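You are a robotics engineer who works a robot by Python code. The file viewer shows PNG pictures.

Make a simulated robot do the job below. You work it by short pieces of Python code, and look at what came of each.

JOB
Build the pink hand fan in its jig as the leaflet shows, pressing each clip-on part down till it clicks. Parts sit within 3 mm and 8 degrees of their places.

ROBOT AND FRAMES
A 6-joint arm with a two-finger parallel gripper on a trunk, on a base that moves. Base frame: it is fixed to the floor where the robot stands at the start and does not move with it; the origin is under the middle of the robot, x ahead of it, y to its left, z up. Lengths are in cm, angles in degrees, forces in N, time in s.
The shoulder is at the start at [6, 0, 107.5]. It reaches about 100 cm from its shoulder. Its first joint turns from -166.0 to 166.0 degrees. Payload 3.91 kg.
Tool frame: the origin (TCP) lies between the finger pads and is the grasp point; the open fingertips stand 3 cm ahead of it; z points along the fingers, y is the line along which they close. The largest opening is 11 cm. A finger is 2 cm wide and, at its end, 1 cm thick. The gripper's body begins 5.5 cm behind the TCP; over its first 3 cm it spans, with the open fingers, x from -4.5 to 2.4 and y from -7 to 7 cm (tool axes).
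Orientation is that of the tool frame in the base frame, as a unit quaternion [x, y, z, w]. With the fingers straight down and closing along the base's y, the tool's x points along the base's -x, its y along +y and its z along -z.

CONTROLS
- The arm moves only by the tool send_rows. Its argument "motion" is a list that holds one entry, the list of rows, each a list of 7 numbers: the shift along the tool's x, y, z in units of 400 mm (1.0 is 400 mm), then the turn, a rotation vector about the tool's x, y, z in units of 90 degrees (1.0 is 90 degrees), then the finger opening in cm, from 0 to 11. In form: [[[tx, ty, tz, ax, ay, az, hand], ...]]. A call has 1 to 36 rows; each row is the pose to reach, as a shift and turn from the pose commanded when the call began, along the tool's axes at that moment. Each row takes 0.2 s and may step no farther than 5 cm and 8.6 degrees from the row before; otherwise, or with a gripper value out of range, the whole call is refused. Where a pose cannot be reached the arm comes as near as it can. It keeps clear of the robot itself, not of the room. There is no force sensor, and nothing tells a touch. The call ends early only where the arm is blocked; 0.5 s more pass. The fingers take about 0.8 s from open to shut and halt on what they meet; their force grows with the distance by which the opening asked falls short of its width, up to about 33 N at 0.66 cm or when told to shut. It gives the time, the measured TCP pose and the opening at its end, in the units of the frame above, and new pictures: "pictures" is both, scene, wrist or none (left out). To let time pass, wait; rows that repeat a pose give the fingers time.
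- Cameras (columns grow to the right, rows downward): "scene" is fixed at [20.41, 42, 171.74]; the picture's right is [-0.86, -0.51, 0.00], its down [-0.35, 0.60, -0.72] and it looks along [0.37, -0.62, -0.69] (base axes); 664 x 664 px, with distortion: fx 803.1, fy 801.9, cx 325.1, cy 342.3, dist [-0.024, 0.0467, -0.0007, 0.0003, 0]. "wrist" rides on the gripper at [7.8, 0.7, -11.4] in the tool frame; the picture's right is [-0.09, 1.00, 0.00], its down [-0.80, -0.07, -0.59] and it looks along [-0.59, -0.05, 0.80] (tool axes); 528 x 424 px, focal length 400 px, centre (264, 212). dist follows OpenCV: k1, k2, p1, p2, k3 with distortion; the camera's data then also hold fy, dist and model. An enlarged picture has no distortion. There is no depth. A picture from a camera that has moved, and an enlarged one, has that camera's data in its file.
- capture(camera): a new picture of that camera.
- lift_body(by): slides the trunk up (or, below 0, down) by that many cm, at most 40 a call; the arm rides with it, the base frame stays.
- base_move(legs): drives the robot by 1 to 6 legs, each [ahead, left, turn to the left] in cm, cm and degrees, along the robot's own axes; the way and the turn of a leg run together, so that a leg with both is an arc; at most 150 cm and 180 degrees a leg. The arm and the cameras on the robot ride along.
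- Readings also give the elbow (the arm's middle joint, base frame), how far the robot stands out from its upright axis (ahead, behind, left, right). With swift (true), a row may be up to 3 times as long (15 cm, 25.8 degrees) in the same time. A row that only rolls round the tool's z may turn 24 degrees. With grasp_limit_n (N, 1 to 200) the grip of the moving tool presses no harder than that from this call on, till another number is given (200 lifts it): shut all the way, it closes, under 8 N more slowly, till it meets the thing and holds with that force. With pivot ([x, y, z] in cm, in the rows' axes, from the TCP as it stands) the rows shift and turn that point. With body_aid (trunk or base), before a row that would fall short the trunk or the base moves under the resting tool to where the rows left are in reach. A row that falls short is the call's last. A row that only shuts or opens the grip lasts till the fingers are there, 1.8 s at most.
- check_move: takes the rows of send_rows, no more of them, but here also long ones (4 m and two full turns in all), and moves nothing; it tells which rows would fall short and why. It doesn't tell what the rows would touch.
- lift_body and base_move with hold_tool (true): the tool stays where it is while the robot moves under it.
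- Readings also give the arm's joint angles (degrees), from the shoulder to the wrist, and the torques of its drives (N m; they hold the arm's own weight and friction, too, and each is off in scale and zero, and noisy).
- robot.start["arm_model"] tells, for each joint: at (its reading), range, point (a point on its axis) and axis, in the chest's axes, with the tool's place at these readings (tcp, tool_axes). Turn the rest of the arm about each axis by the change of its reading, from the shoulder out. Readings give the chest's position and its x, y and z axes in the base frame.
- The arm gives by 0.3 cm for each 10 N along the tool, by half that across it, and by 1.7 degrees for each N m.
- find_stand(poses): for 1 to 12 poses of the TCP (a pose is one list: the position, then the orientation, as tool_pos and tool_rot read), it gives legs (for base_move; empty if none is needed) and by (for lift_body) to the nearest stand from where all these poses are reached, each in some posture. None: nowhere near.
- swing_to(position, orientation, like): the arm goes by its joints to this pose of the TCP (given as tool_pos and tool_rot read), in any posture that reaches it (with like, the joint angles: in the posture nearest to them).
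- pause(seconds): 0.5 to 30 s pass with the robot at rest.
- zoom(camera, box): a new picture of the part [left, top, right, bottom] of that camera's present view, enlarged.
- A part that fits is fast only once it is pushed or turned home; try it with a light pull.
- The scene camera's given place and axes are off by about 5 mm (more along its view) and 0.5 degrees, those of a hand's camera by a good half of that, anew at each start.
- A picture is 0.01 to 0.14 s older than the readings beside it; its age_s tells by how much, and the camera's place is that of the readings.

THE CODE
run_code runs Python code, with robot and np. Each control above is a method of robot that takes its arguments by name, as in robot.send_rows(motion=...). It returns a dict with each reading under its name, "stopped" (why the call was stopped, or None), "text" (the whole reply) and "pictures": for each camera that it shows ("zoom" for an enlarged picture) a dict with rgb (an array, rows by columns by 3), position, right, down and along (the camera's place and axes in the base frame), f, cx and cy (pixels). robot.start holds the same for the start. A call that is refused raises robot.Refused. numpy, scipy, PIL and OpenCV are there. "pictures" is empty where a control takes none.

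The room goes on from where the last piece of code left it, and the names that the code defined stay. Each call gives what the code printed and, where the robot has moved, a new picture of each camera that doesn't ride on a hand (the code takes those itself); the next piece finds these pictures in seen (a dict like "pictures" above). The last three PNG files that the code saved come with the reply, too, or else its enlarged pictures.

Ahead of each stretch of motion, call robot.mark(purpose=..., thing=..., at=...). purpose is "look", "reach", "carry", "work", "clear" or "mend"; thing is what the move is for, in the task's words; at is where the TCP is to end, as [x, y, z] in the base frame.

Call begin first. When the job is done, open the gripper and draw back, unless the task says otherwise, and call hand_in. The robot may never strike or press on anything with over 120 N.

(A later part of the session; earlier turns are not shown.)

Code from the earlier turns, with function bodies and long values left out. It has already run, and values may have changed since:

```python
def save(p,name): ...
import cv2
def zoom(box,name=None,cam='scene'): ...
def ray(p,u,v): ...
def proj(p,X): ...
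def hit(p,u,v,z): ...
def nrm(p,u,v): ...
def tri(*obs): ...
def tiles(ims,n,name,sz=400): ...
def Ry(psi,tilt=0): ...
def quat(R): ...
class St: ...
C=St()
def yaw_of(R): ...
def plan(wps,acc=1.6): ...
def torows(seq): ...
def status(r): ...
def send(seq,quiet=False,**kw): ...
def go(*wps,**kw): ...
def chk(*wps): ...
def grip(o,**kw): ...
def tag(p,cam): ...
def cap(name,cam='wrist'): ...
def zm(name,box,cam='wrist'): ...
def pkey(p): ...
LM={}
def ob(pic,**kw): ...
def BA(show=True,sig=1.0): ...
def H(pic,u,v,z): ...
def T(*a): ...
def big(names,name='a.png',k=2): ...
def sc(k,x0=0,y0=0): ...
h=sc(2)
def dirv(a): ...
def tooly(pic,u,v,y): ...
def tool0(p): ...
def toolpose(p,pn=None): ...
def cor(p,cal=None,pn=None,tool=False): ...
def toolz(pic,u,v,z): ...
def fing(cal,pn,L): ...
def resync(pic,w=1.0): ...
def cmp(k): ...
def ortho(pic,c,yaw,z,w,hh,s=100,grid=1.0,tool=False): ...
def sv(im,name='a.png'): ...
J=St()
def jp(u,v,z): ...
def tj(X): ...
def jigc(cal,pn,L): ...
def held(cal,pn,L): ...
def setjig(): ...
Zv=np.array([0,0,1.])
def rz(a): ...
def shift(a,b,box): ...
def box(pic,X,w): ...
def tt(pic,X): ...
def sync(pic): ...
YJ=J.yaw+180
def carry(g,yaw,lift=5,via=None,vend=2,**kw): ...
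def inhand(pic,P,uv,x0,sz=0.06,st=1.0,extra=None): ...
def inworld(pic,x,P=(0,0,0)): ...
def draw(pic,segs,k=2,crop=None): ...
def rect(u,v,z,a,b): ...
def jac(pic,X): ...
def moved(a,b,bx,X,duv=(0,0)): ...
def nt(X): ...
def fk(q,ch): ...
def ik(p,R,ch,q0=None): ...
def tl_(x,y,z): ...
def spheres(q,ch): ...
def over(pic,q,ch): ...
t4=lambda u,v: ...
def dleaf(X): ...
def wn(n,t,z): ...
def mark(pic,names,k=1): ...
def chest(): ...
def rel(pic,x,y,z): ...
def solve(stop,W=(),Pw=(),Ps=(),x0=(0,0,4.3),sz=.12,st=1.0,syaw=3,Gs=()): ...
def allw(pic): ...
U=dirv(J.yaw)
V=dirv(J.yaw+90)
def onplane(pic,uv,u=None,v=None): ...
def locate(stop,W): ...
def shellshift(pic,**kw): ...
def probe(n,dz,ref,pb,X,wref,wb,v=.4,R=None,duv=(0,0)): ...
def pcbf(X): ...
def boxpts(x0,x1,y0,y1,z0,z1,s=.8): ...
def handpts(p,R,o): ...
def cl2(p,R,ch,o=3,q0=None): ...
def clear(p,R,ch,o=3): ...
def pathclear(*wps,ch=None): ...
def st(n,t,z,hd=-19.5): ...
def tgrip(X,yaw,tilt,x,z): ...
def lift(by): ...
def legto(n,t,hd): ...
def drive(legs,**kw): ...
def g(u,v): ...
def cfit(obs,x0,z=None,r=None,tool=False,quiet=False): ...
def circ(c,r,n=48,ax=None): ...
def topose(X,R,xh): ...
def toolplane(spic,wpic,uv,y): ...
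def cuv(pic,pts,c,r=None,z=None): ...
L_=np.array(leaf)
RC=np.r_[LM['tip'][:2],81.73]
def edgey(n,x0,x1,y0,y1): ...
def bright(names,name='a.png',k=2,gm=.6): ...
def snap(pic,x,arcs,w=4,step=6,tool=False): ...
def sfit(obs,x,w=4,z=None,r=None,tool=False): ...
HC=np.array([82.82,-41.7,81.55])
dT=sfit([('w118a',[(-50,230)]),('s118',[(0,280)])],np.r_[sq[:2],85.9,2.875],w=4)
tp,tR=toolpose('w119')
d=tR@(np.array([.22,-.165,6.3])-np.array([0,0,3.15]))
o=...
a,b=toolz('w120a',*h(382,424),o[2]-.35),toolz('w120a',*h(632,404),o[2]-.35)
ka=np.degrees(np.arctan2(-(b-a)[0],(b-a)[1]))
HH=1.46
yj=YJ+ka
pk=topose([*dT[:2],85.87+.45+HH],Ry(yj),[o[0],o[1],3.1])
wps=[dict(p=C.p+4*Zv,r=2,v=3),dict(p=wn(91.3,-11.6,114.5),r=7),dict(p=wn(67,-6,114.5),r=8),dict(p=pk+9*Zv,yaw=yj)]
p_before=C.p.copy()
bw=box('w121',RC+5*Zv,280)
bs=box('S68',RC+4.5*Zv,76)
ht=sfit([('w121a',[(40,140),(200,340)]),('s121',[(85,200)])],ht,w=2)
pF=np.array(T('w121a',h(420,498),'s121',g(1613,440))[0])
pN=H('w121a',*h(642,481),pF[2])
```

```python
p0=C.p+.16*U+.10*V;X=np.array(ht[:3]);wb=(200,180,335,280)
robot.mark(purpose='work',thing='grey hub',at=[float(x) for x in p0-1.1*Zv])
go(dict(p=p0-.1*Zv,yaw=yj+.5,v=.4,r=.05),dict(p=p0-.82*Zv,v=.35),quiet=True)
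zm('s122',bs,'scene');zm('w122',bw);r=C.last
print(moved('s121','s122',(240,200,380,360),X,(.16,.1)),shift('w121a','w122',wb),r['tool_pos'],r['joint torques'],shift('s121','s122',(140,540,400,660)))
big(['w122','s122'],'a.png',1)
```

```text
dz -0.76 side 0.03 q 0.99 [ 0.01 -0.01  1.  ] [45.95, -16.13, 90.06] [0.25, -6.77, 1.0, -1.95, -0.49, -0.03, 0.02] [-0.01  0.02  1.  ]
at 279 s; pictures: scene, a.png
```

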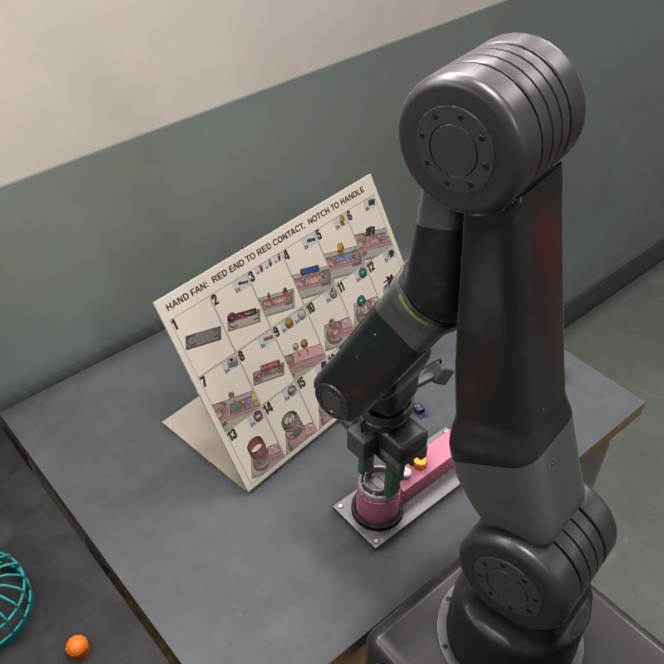

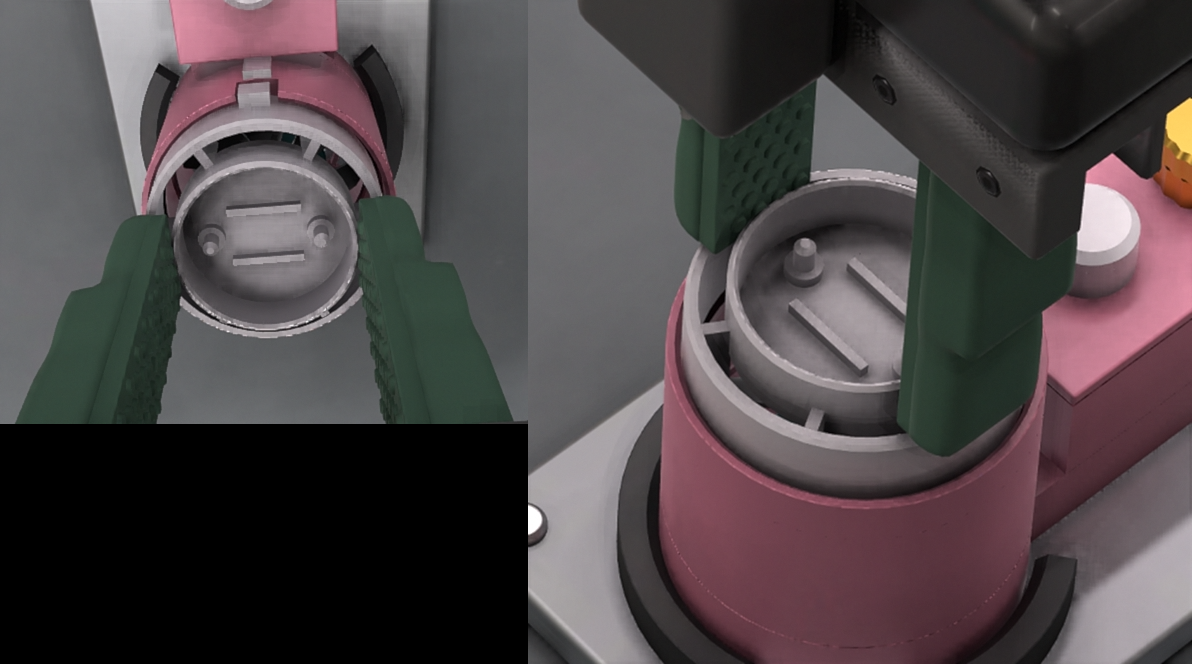

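```python
pb=(240,225,370,385)
probe('123',-1.95,'s122',pb,X-.8*Zv,'w122',wb)
print('duct',shift('s122','s123',(140,540,400,660)))
big(['w123','s123'],'a.png',1)
```

```text
cmd -1.95 dz -0.27 side 0.01 q 0.99 in hand [0.08 1.45 0.97] z 89.82 tq -2.55 1.09 None
duct [-0.08  0.05  0.99]
at 280 s; pictures: scene, a.png
```

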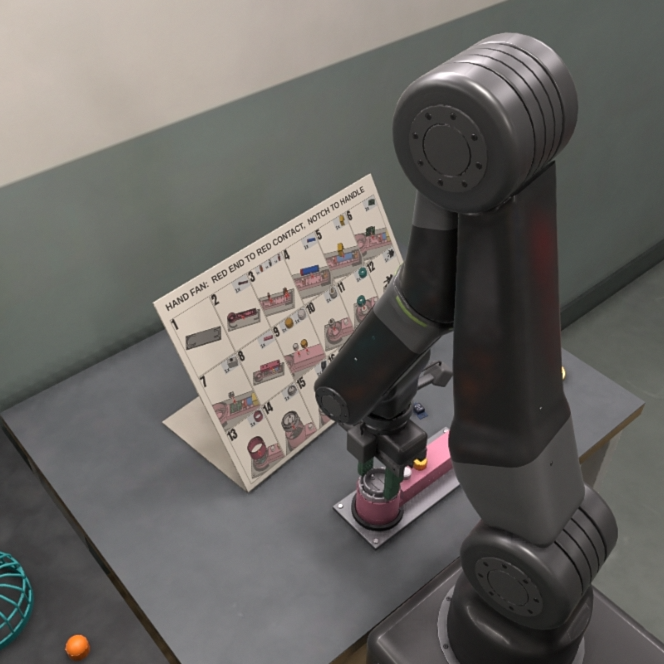

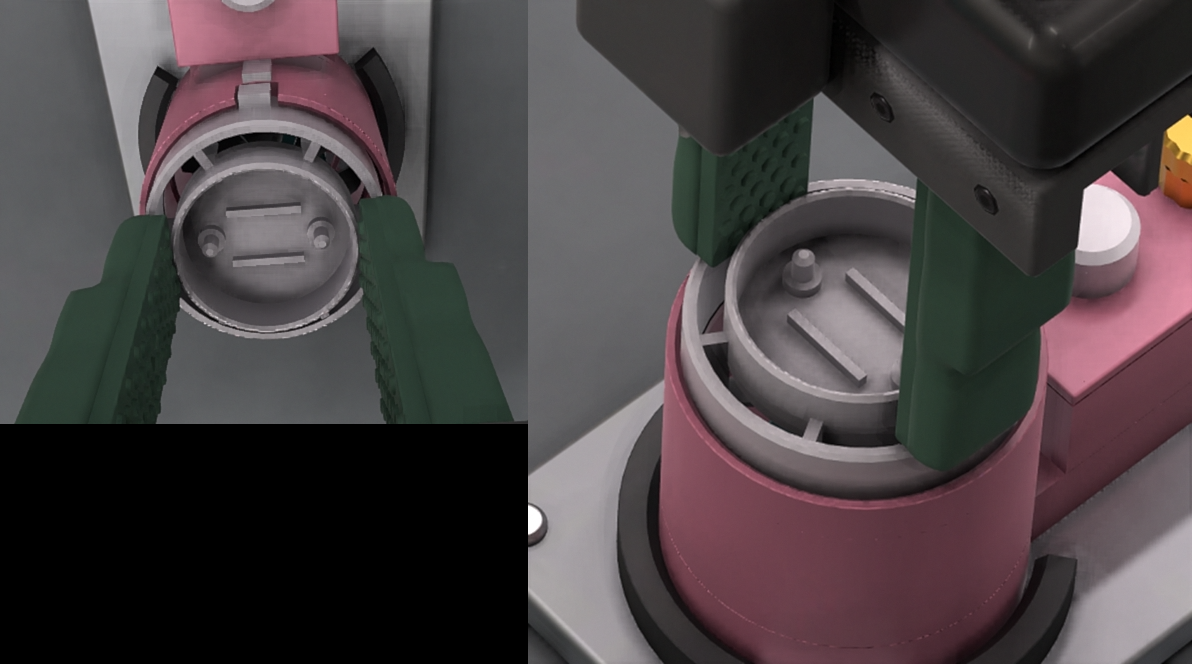

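```python
probe('124',-.85,'s123',pb,X-1.05*Zv,'w123',wb)
print('duct',moved('s123','s124',(135,420,330,560),np.array(dT[:3])))
big(['w124','s124'],'a.png',1)
a=cv2.resize(L_[1360:1700,1010:1500],None,fx=3,fy=3,interpolation=cv2.INTER_CUBIC)
b=cv2.resize(L_[1580:1780,2470:2680],None,fx=5.1,fy=5.1,interpolation=cv2.INTER_CUBIC)
sv(np.hstack([a[:1020,400:],b]),'b.png')
```

```text
cmd -0.85 dz 0.33 side -0.08 q 1.00 in hand [0.04 0.03 1.  ] z 89.99 tq -6.53 -1.51 None
duct dz 0.33 side -0.08 q 0.72
at 281 s; pictures: scene, a.png
```

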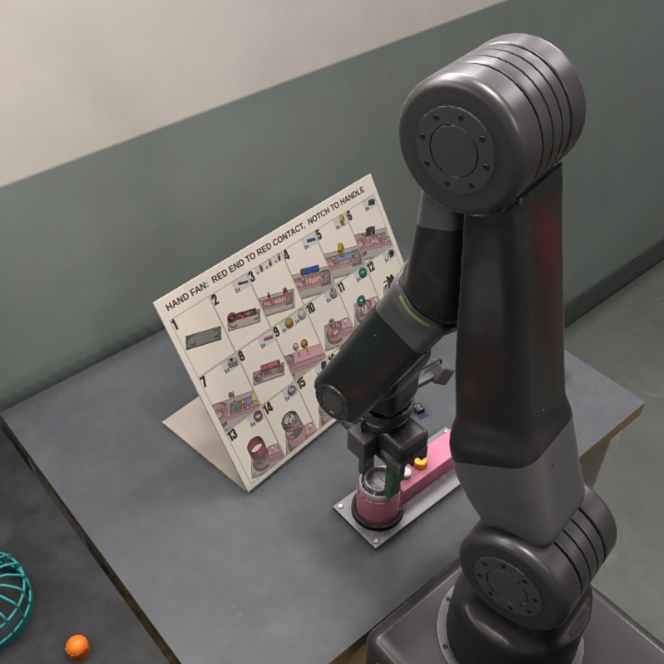

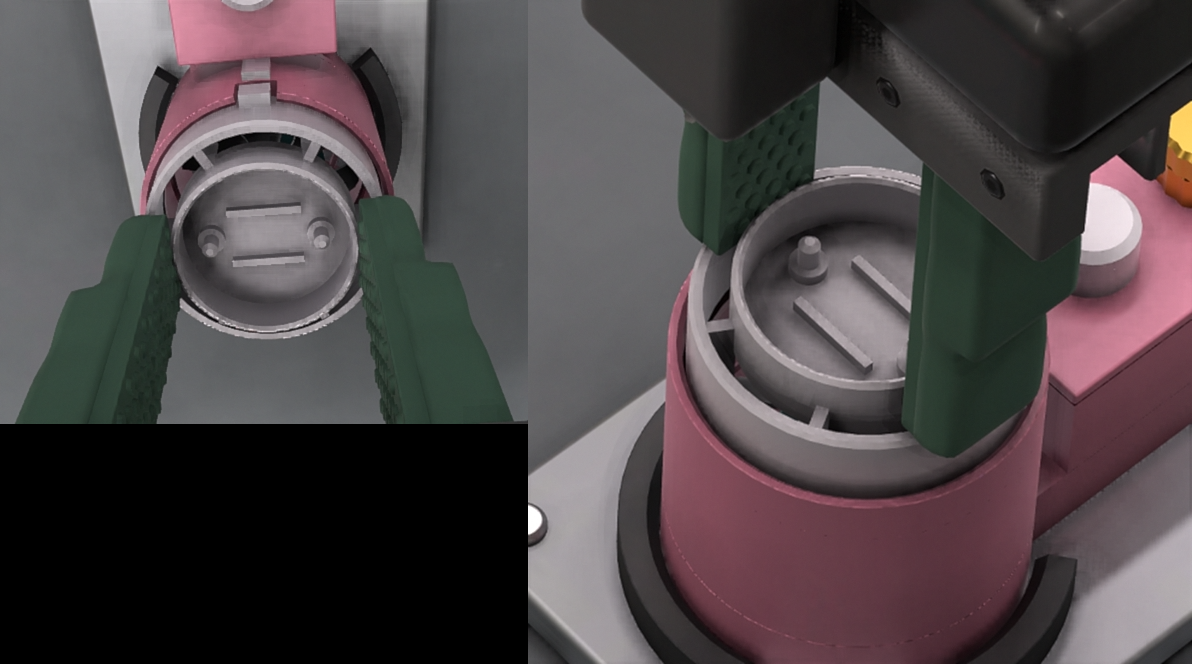

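```python
go(dict(p=p0-1.08*Zv,v=.4),quiet=True);grip(4.9,quiet=True)
zm('s125',bs,'scene');zm('w125',bw)
print('hub',shift('s123','s125',pb),'duct',shift('s123','s125',(125,520,400,660)),shift('s123','s125',(160,470,400,520)),np.round(jac('s123',X),1))
for n in ('s123','s125'):
    a=sfit([(n,[(80,190)])],np.r_[dT[:2],86.6,2.6],w=4,z=86.6,r=2.6);b=sfit([(n,[(25,165)])],dT,w=4,z=dT[2],r=dT[3])
big(['w125','s125'],'a.png',1)
```

```text
hub [4.96 0.99 0.98] duct [ 0.04 -0.79  0.98] [ 2.1  -0.79  0.98] [[ 49.2 -35. ]
 [-45.5 -41.5]
 [  2.9 -40.7]]
circle [ 45.89  -16.178  86.6     2.6  ] [-6.84  0.09 86.6 ] n 18 mad 0.003
circle [ 45.837 -16.154  85.872   2.875] [-6.850e+00  4.000e-02  8.587e+01] n 23 mad 0.006
circle [ 45.812 -16.198  86.6     2.6  ] [-6.80e+00  3.00e-02  8.66e+01] n 18 mad 0.003
circle [ 45.814 -16.188  85.872   2.875] [-6.810e+00  2.000e-02  8.587e+01] n 20 mad 0.004
at 282 s; pictures: scene, a.png
```

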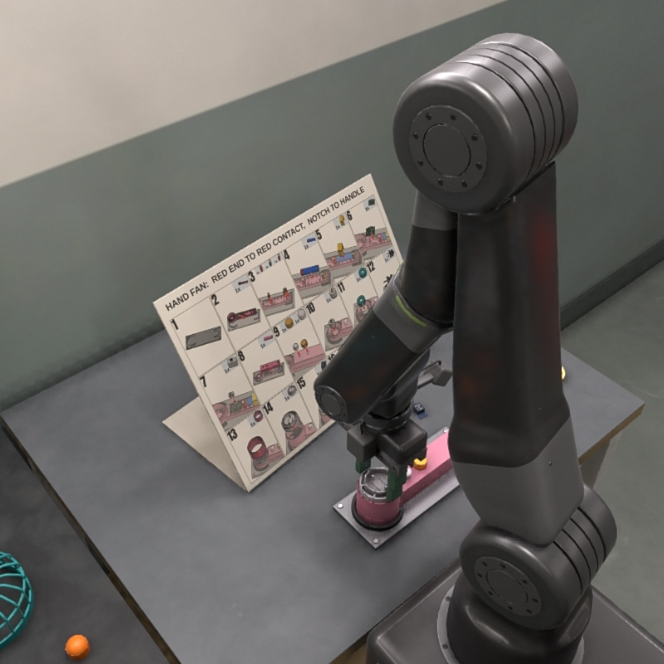

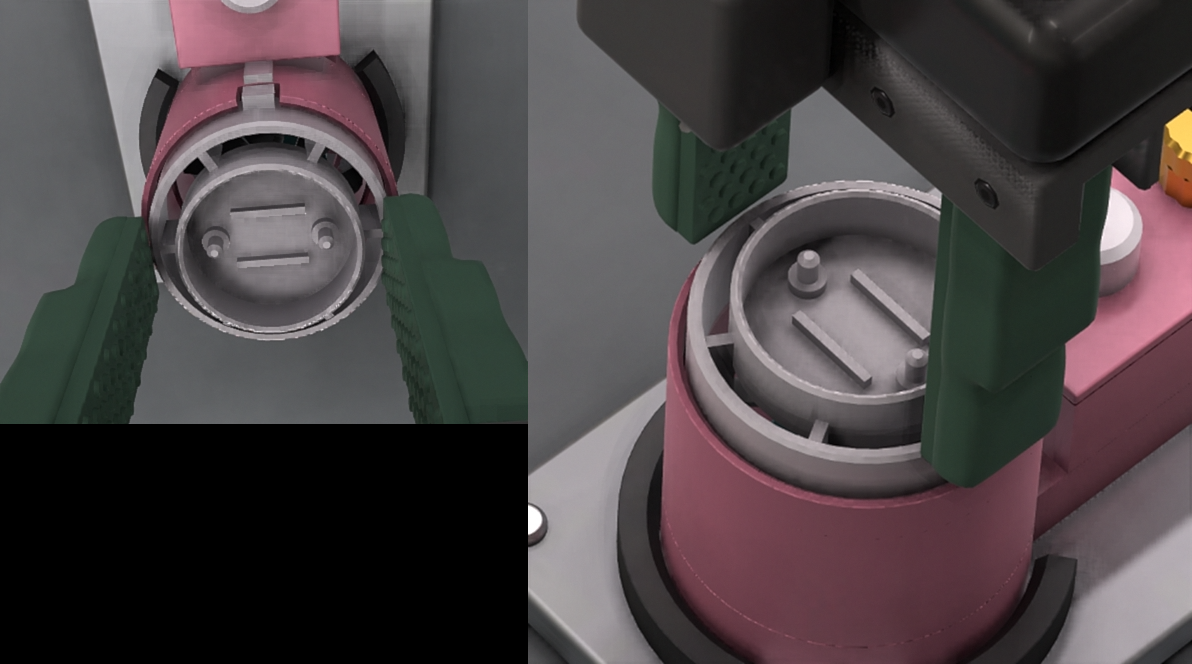

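```python
zm('w125k',box('w125',jp(-4,0,85.5),0) if 0 else [int(x) for x in box('w121',jp(-4.1,0.03,85.7),64)])
zm('s125g',box('S68',jp(-8.2,1.6,85.7),30),'scene')
bright(['w125k','s125g'],k=2,gm=.8)
```

```text
at 282 s; pictures: none, as the robot has not moved
```

View /workdir/runs/start0/a.png

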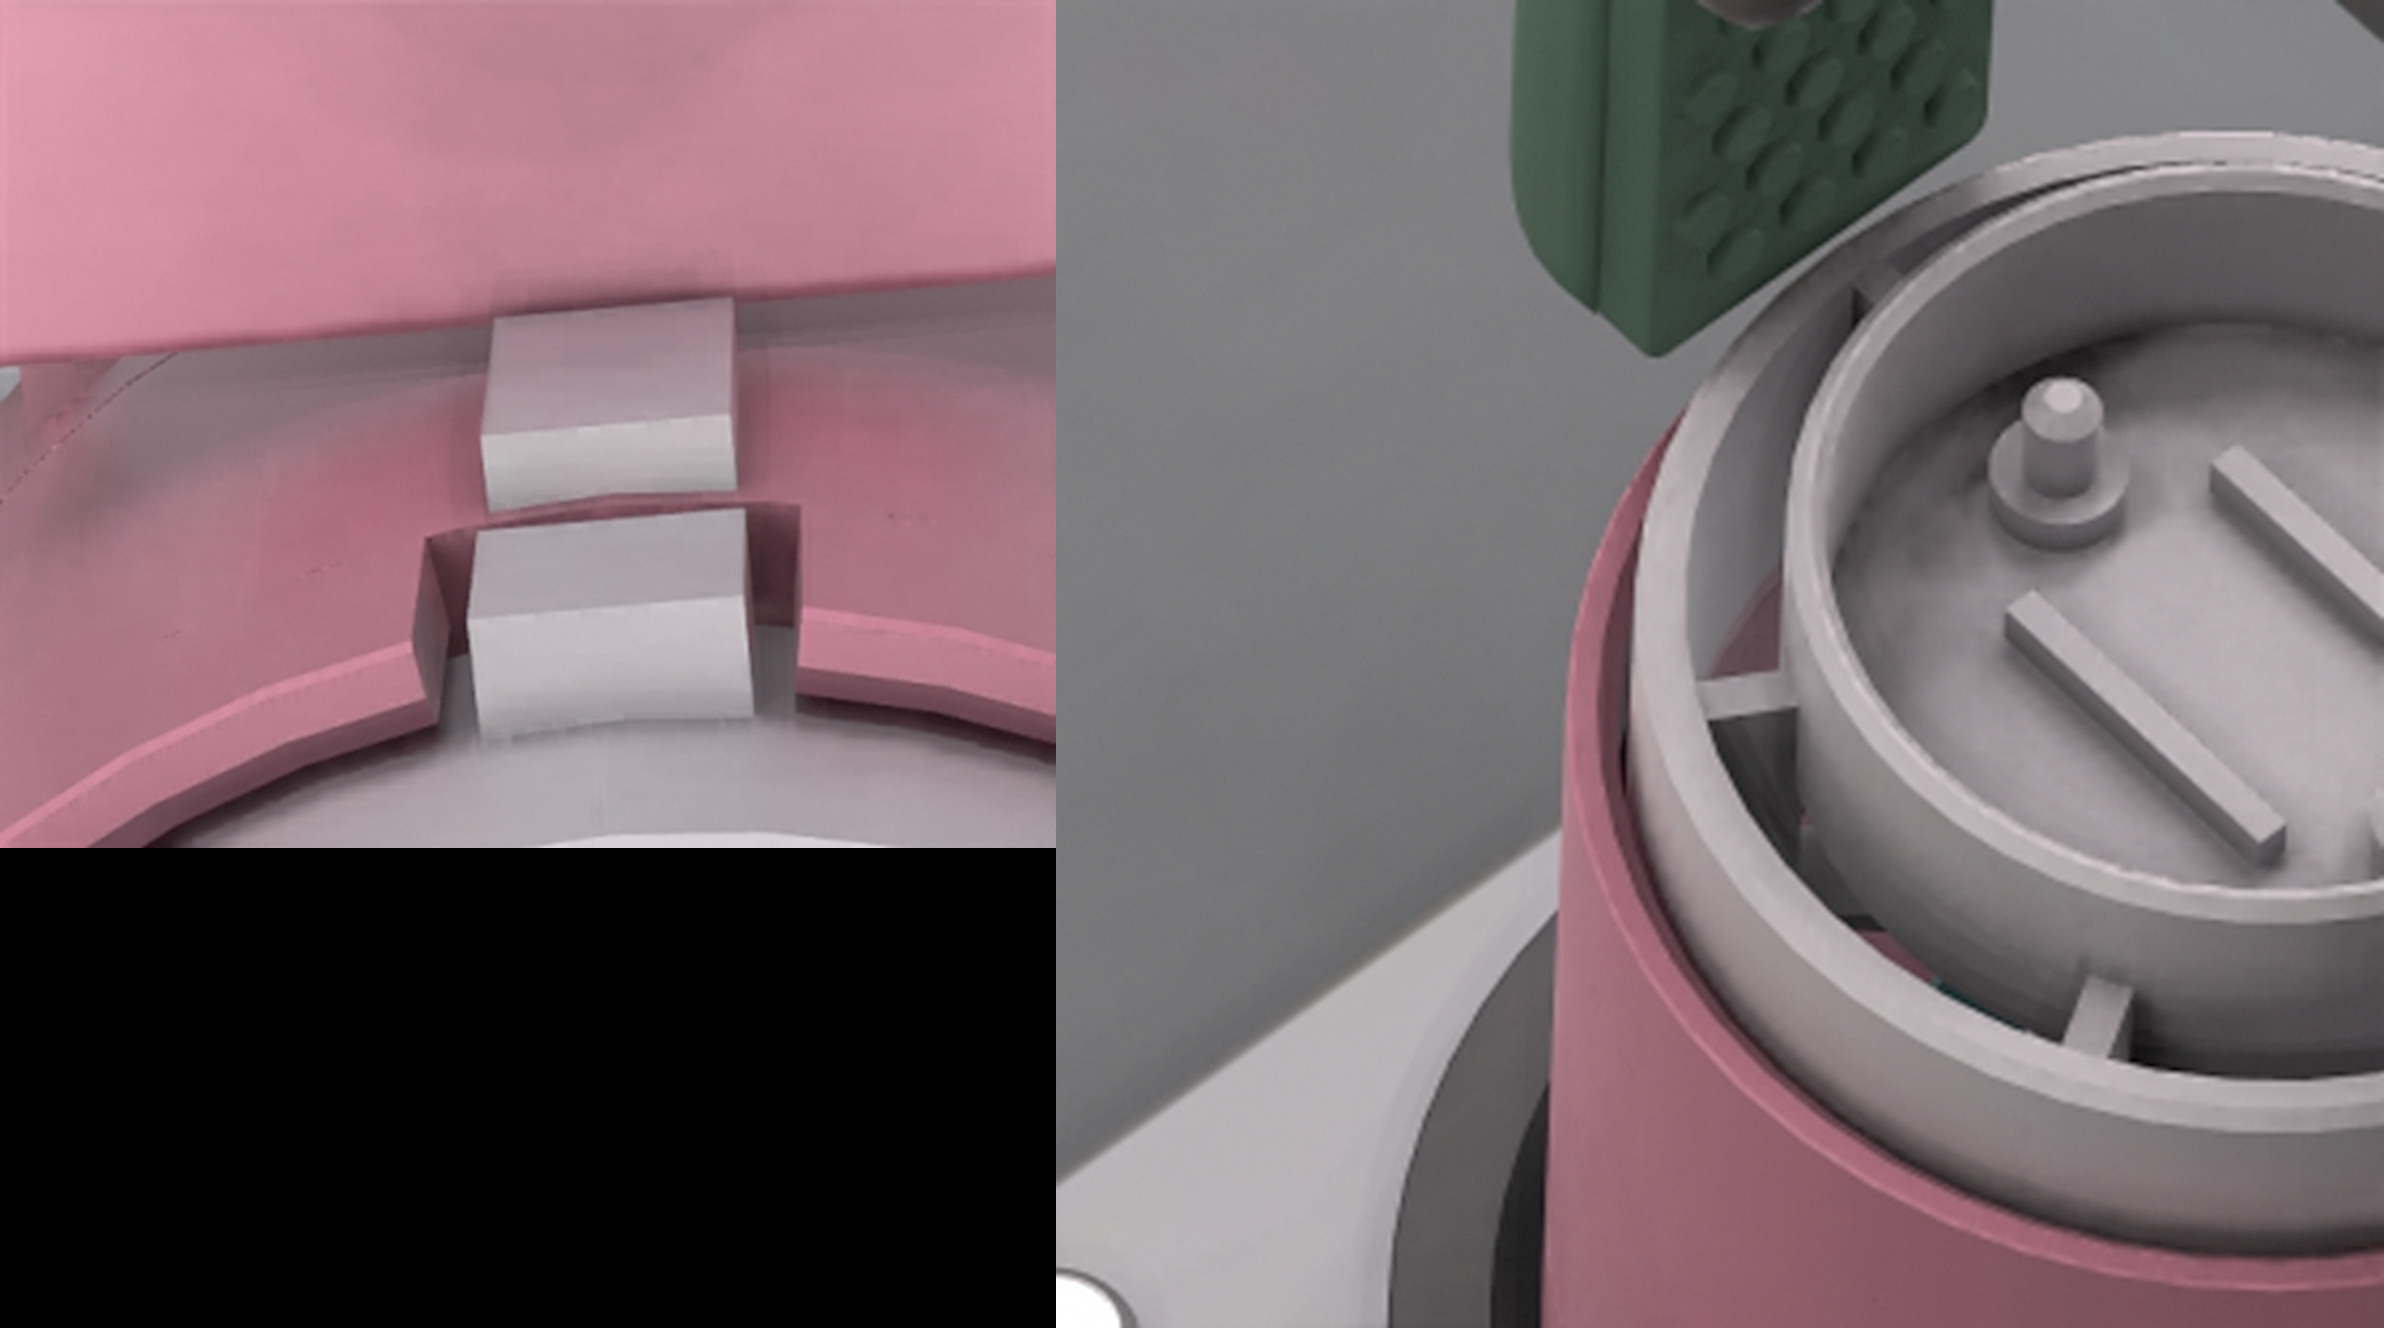

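```python
a=cv2.resize(L_[1610:1760,2500:2650],None,fx=5,fy=5,interpolation=cv2.INTER_CUBIC)
b=cv2.resize(L_[1610:1760,1170:1320],None,fx=5,fy=5,interpolation=cv2.INTER_CUBIC)
sv(np.hstack([a,b]),'a.png');big(['w16d','w17d','z_disp'],'b.png',1)
c=cv2.resize(L_[1530:1830,1500:1800],None,fx=3,fy=3,interpolation=cv2.INTER_CUBIC);d=cv2.resize(L_[1510:1735,1990:2215],None,fx=4,fy=4,interpolation=cv2.INTER_CUBIC);sv(np.hstack([c,d]),'c.png')
```

```text
at 282 s; pictures: a.png, b.png, c.png
```

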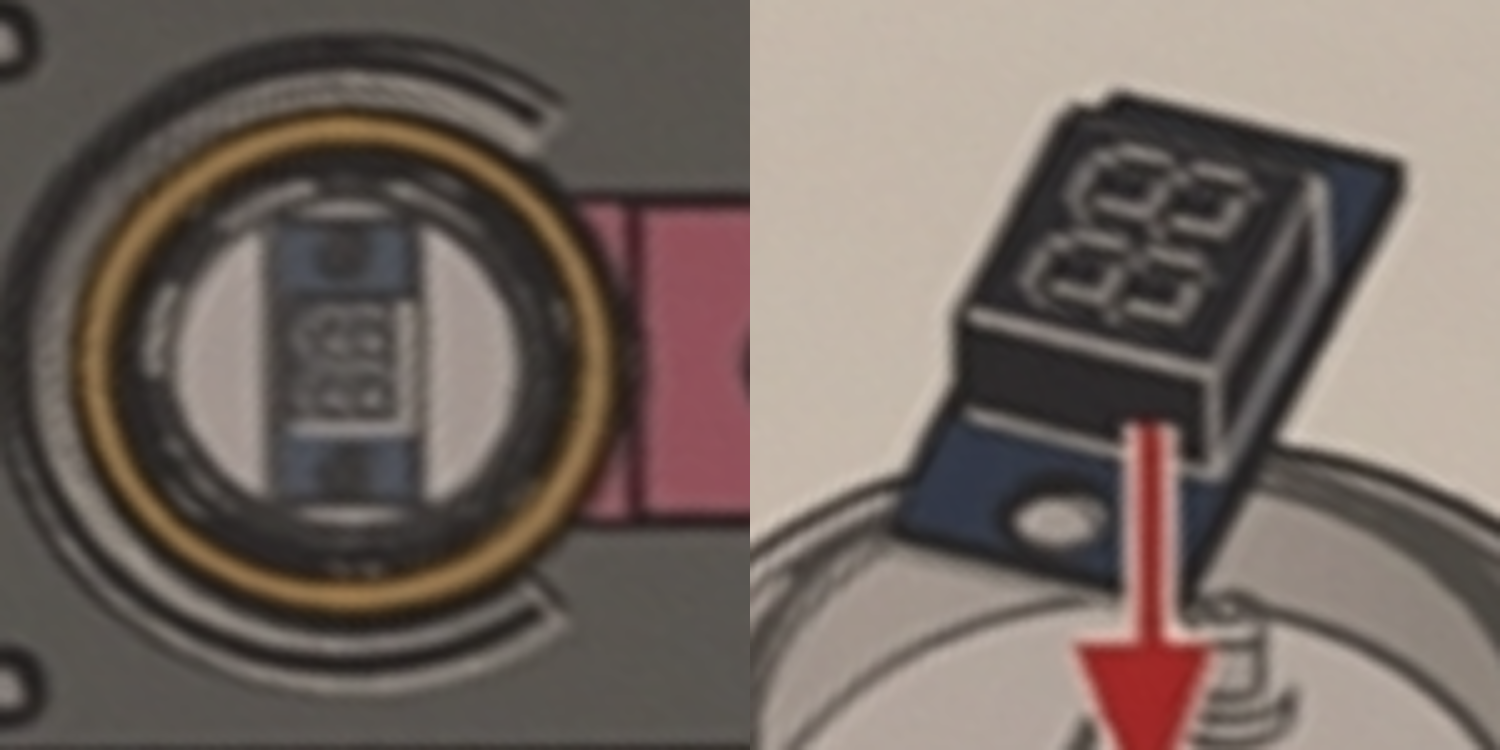

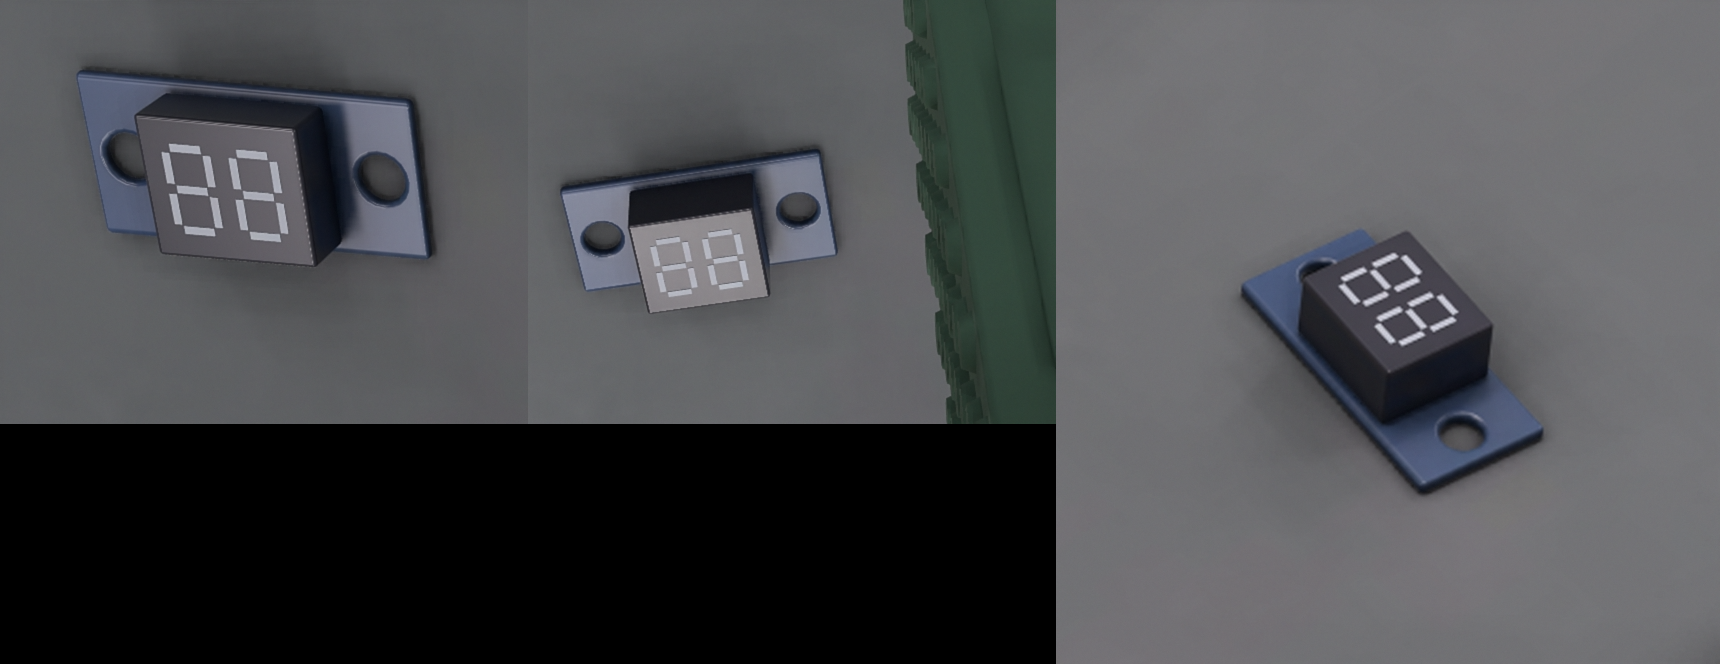

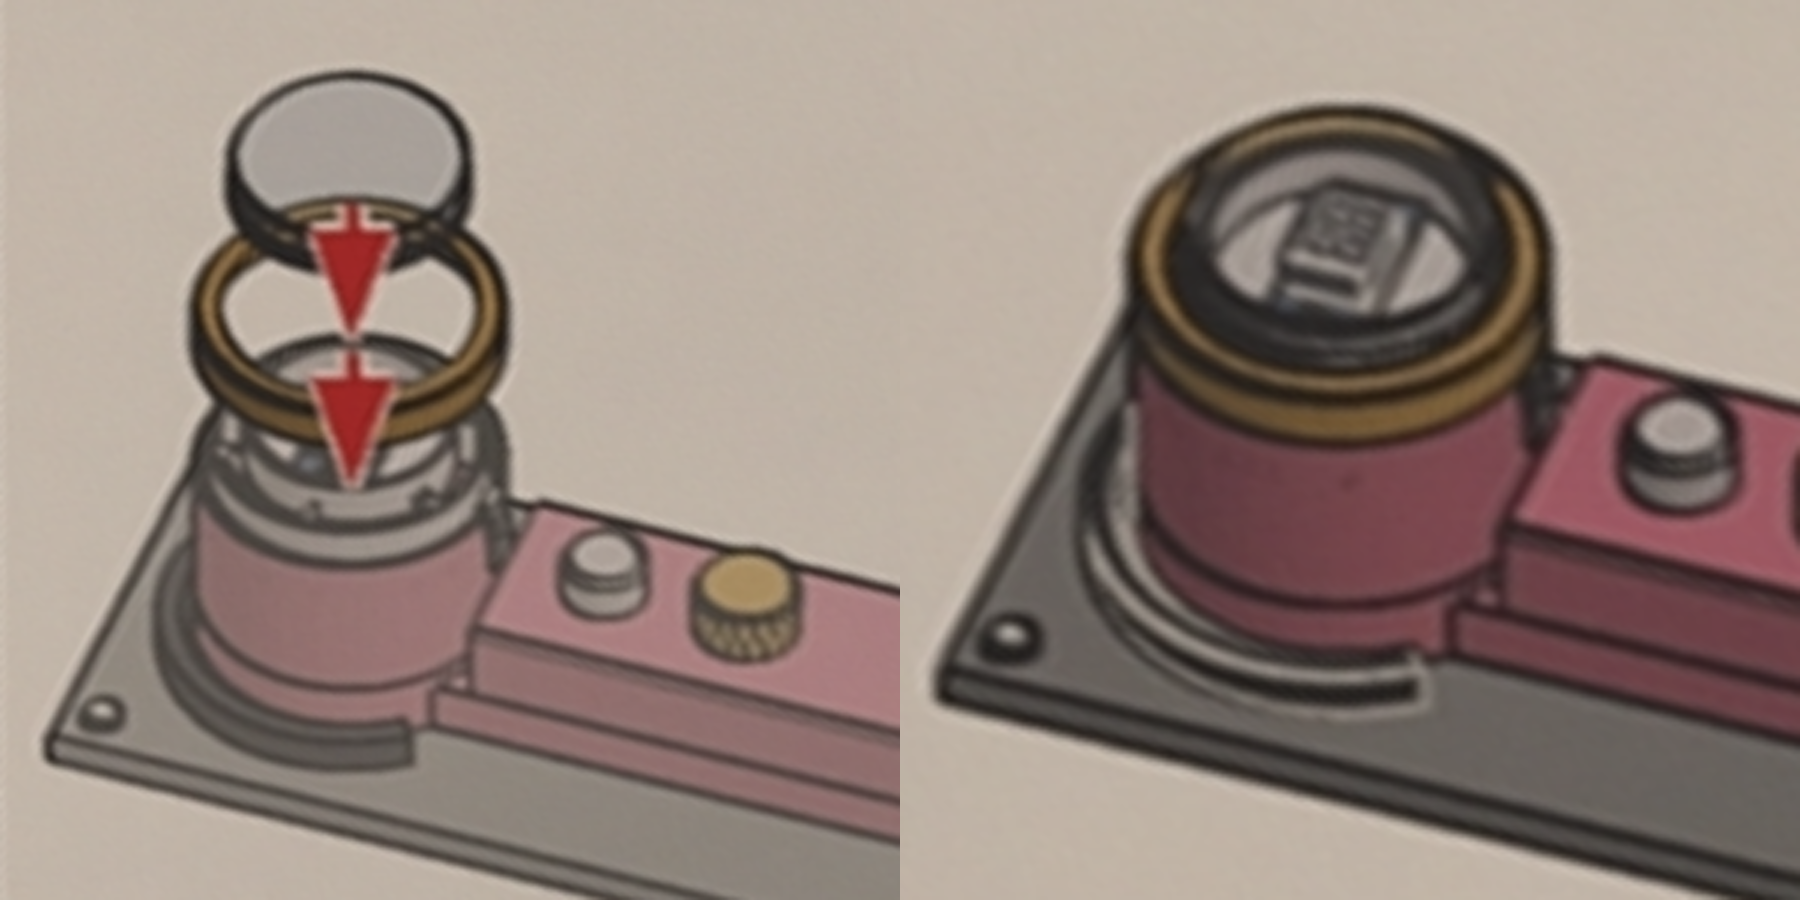

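```python
DCn=np.mean([LM['dc%d'%i] for i in (1,2,3,4)],0);e=(LM['dc1']-LM['dc2']+LM['dc4']-LM['dc3']);ya=np.degrees(np.arctan2(e[1],e[0]));print(DCn,ya)
locate('w125',[('w125','kF',(163.5,68)),('w125','kN',(373,49.5))])
for nm,a,b in [('hF',(213,253),(809-528,257)),('hN',(327,244),(918-528,355))]:
    X_,e=T('w125',a,'s125',b);LM[nm]=np.array(X_);print(nm,tj(X_),e)
print('rib top',tj(T('w125',(238,266),'s125',(793-528,320))[0]),tj(T('w125',(308,262),'s125',(867-528,383))[0]))
ir=sfit([('s125g',[(100,260)])],np.r_[dT[:2],87.15,1.99],w=8,z=87.12)
gd=DCn+2.66*Zv
robot.mark(purpose='reach',thing='display',at=[float(x) for x in gd])
wps=[dict(p=C.p+2.3*Zv,r=1.8),dict(p=[gd[0],gd[1]+4,91.5],yaw=ya+8,r=3,o=2.5),dict(p=gd+2.8*Zv,yaw=ya)]
pathclear(*wps);go(*wps)
cap('w126');zm('w126a',box('w126',DCn-.4*Zv,120));zm('s126',box('S68',RC+4.8*Zv,50),'scene');zm('s126d',box('S68',DCn,50),'scene')
big(['w126a','s126d','s126'],'a.png',1)
```

```text
[ 48.83411484 -35.86902968  80.75204551] -29.224214118261887
pose corr [ 0.06  0.03  0.07  0.   -0.02  0.01] res [-1.6, 0.4, 1.2, 0.1]
hF [-6.8   1.25 86.95] [0.05, 0.05]
hN [-6.78 -1.17 86.96] [0.02, 0.02]
rib top [-7.47  0.82 86.39] [-7.44 -0.77 86.46]
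circle [ 45.826 -16.26   87.12    1.983] [-6.750e+00  6.000e-02  8.712e+01] n 27 mad 0.003
rows 16 ikerr 0.00 arm 12.1@15 hand 6.9@15 wall 35.5 qmin [ -9.  19. 108.  -0.  28. -80.] qmax [ 21.  40. 130.  -0.  37. -11.]
t 286.5 pos [49.09, -35.61, 86.13] err [ 0.26  0.26 -0.08] yaw -29.07 roterr [-0.03 -0.11  0.15] open 2.58 stop None 
  j [20.6, 39.5, 0.0, 108.1, 0.2, 32.3, -11.3] tq [0.8, -12.57, 0.05, -1.7, -0.45, 0.05, -0.05] trunk [18.02, -3.88, 103.34]
at 287 s; pictures: scene, a.png
```

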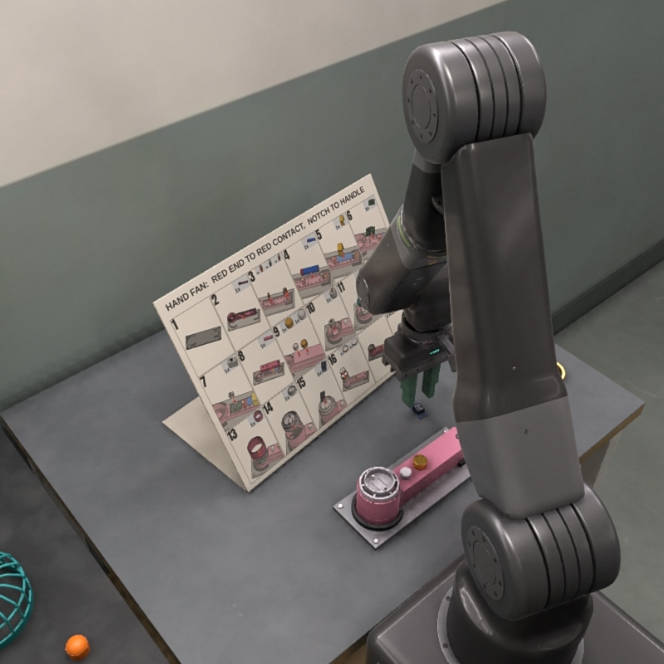

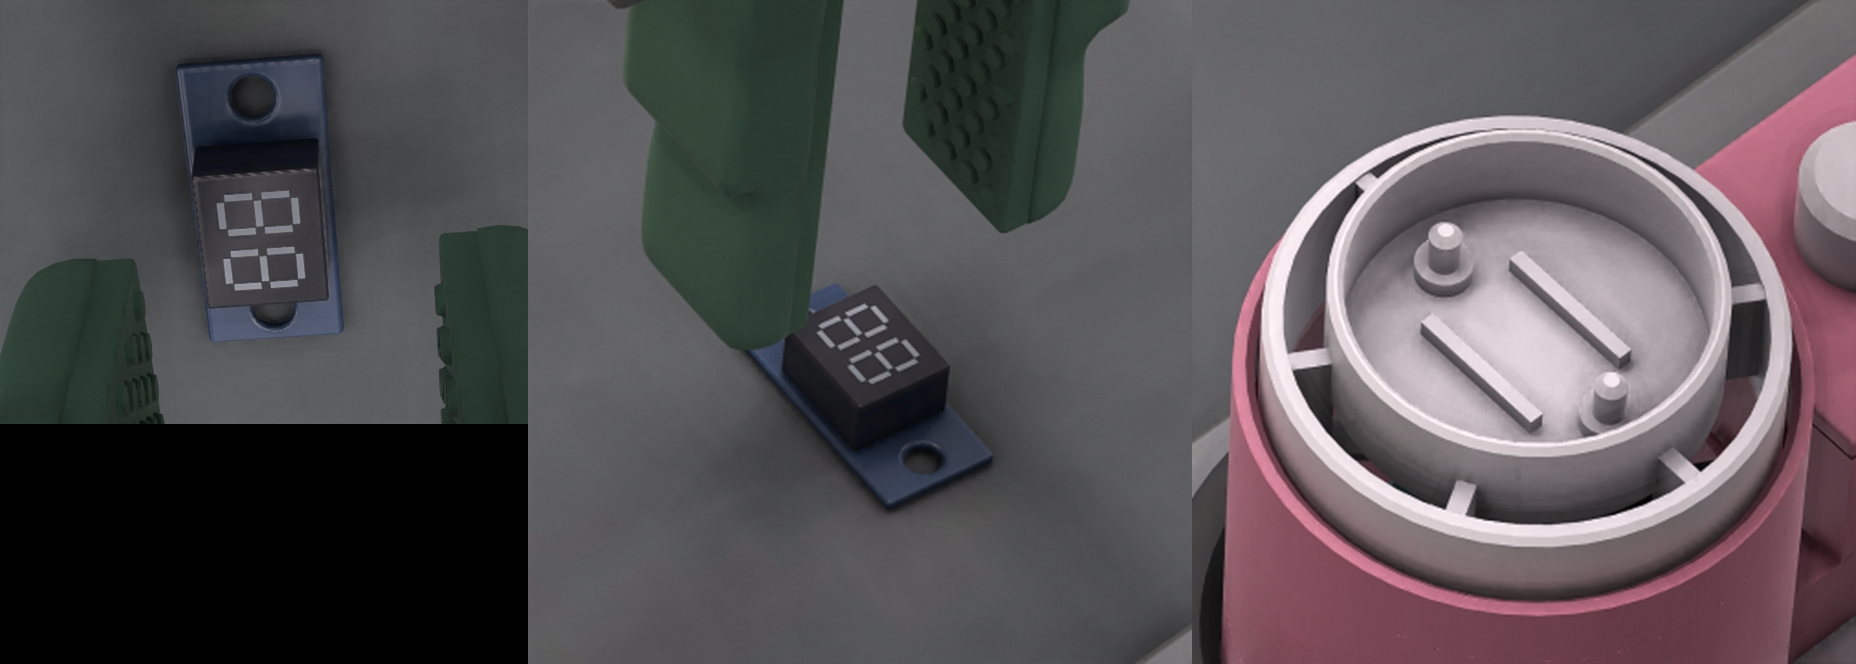

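```python
locate('w126',[('w126a','dc2',(193,177)),('w126a','dc3',(320,170)),('w126a','dc4',(329,301)),('w126a','dc1',(207,307)),('w126a','dh1',(253,98))])
xh=tt('w126',DCn);tp,tR=toolpose('w126');print(xh,yaw_of(tR),tp-C.p)
for nm,uv in [('hF',(1446-1192,230)),('hN',(1612-1192,379))]: LM[nm]=H('s126',*uv,86.97);print(nm,tj(LM[nm]))
d=tR@(xh-np.array([0,0,2.66]))
go(dict(p=C.p+d+1.2*Zv,r=.8,v=2),dict(p=C.p+d,v=1),quiet=True)
grip(.5)
cap('w127');zm('w127a',box('w127',DCn-.4*Zv,140));zm('s127d',box('S68',DCn,50),'scene')
big(['w127a','s127d'],'a.png',1)
```

```text
pose corr [-0.04  0.06 -0.03  0.01  0.01  0.06] res [-0.5, 0.3, -1.2, -0.5, 0.4, -0.1, 2.1, 0.4, -0.1, -0.3]
[-0.069 -0.365  5.336] -29.06789889801459 [ 0.10722221  0.34784401 -0.12367657]
hF [-6.78  1.21 86.97]
hN [-6.76 -1.18 86.97]
t 288.2 pos [48.78, -35.87, 83.54] err [0.06 0.35 0.  ] yaw -29.07 roterr [-0.03 -0.11  0.15] open 1.2 stop None 
  j [21.1, 43.3, 0.0, 108.0, 0.3, 28.6, -11.8] tq [0.51, -13.01, 0.7, -1.52, -0.3, 0.02, -0.09] trunk [18.03, -3.89, 103.34]
at 288 s; pictures: scene, a.png
```

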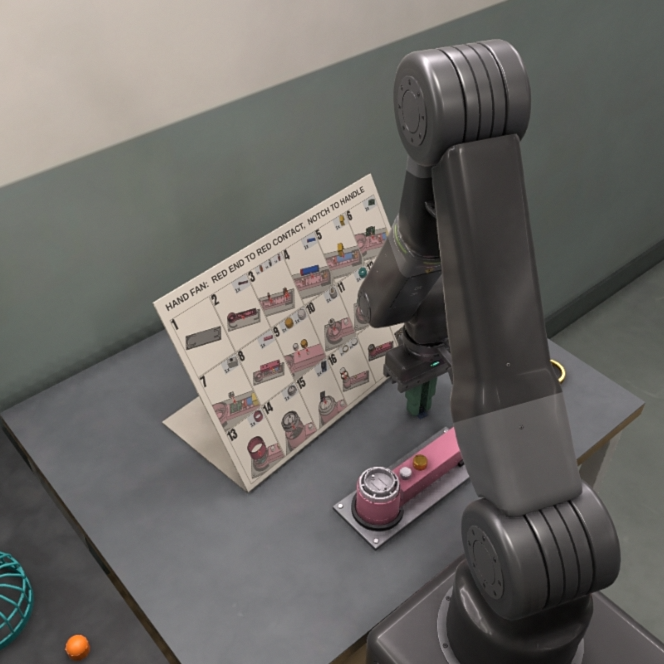

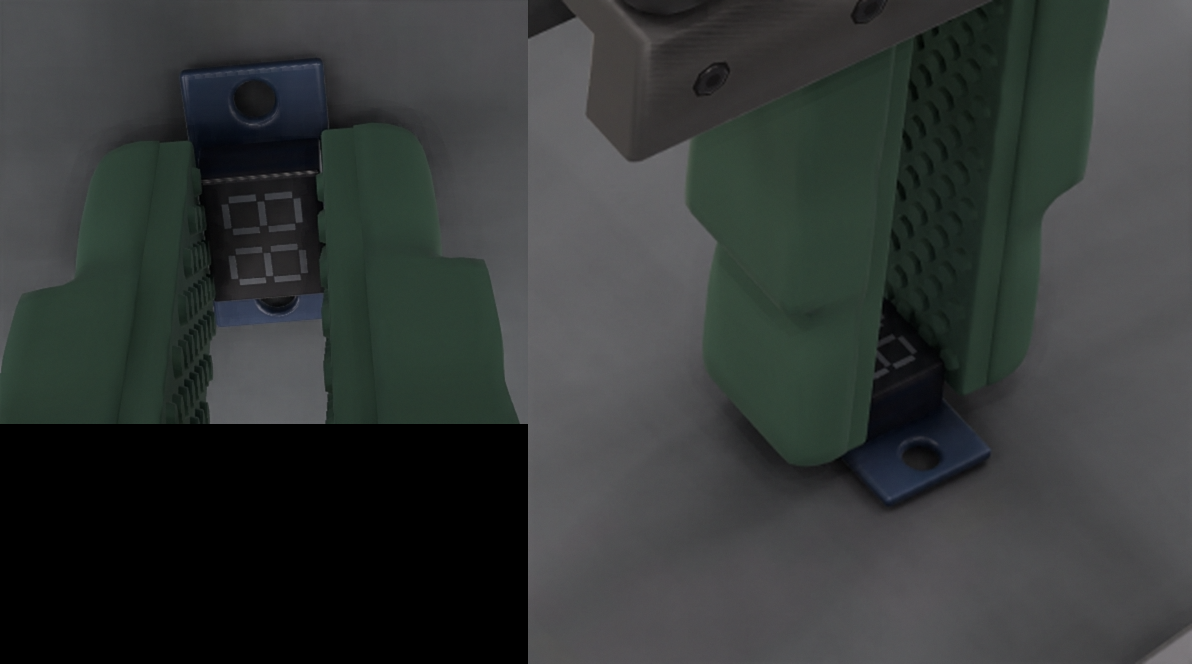

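```python
C.p=C.p+np.array([.08,.3,-.08])
hole=toolz('w127a',254,102,2.66+.8);print('near hole in tool',hole)
PC=(LM['hF']+LM['hN'])/2;e=LM['hF']-LM['hN'];yp=np.degrees(np.arctan2(e[1],e[0]));print(tj(PC),yp)
pk=topose([*PC[:2],87.4+.92],Ry(yp),[hole[0]-1.21,hole[1],2.66])
robot.mark(purpose='carry',thing='display',at=[float(x) for x in pk-.7*Zv])
wps=[dict(p=[*C.p[:2],91.5],r=4),dict(p=pk+1.5*Zv,yaw=yp,r=1.4),dict(p=pk,v=1.5)]
pathclear(*wps);go(*wps)
cap('w128');bw=box('w128',PC+.3*Zv,220);bs=box('S68',PC+.5*Zv,50);zm('w128a',bw);zm('s128',bs,'scene')
bright(['w128a','s128'],gm=.8)
```

```text
near hole in tool [ 1.1   -0.005  3.46 ]
[-6.770e+00  2.000e-02  8.697e+01] -19.573125830410213
rows 10 ikerr 0.00 arm 11.2@0 hand 6.5@0 wall 35.5 qmin [-10.  18. 108.  -0.  29. -11.] qmax [ 21.  42. 131.  -0.  39.  10.]
t 290.6 pos [45.74, -16.29, 91.04] err [ 0.05 -0.11  0.06] yaw -19.70 roterr [ 0.13  0.09 -0.12] open 1.19 stop None 
  j [-9.3, 20.4, 0.0, 130.3, 0.4, 29.3, 9.2] tq [0.17, -6.07, 0.17, -1.16, -0.48, -0.06, 0.04] trunk [18.01, -3.73, 103.29]
at 291 s; pictures: scene
```

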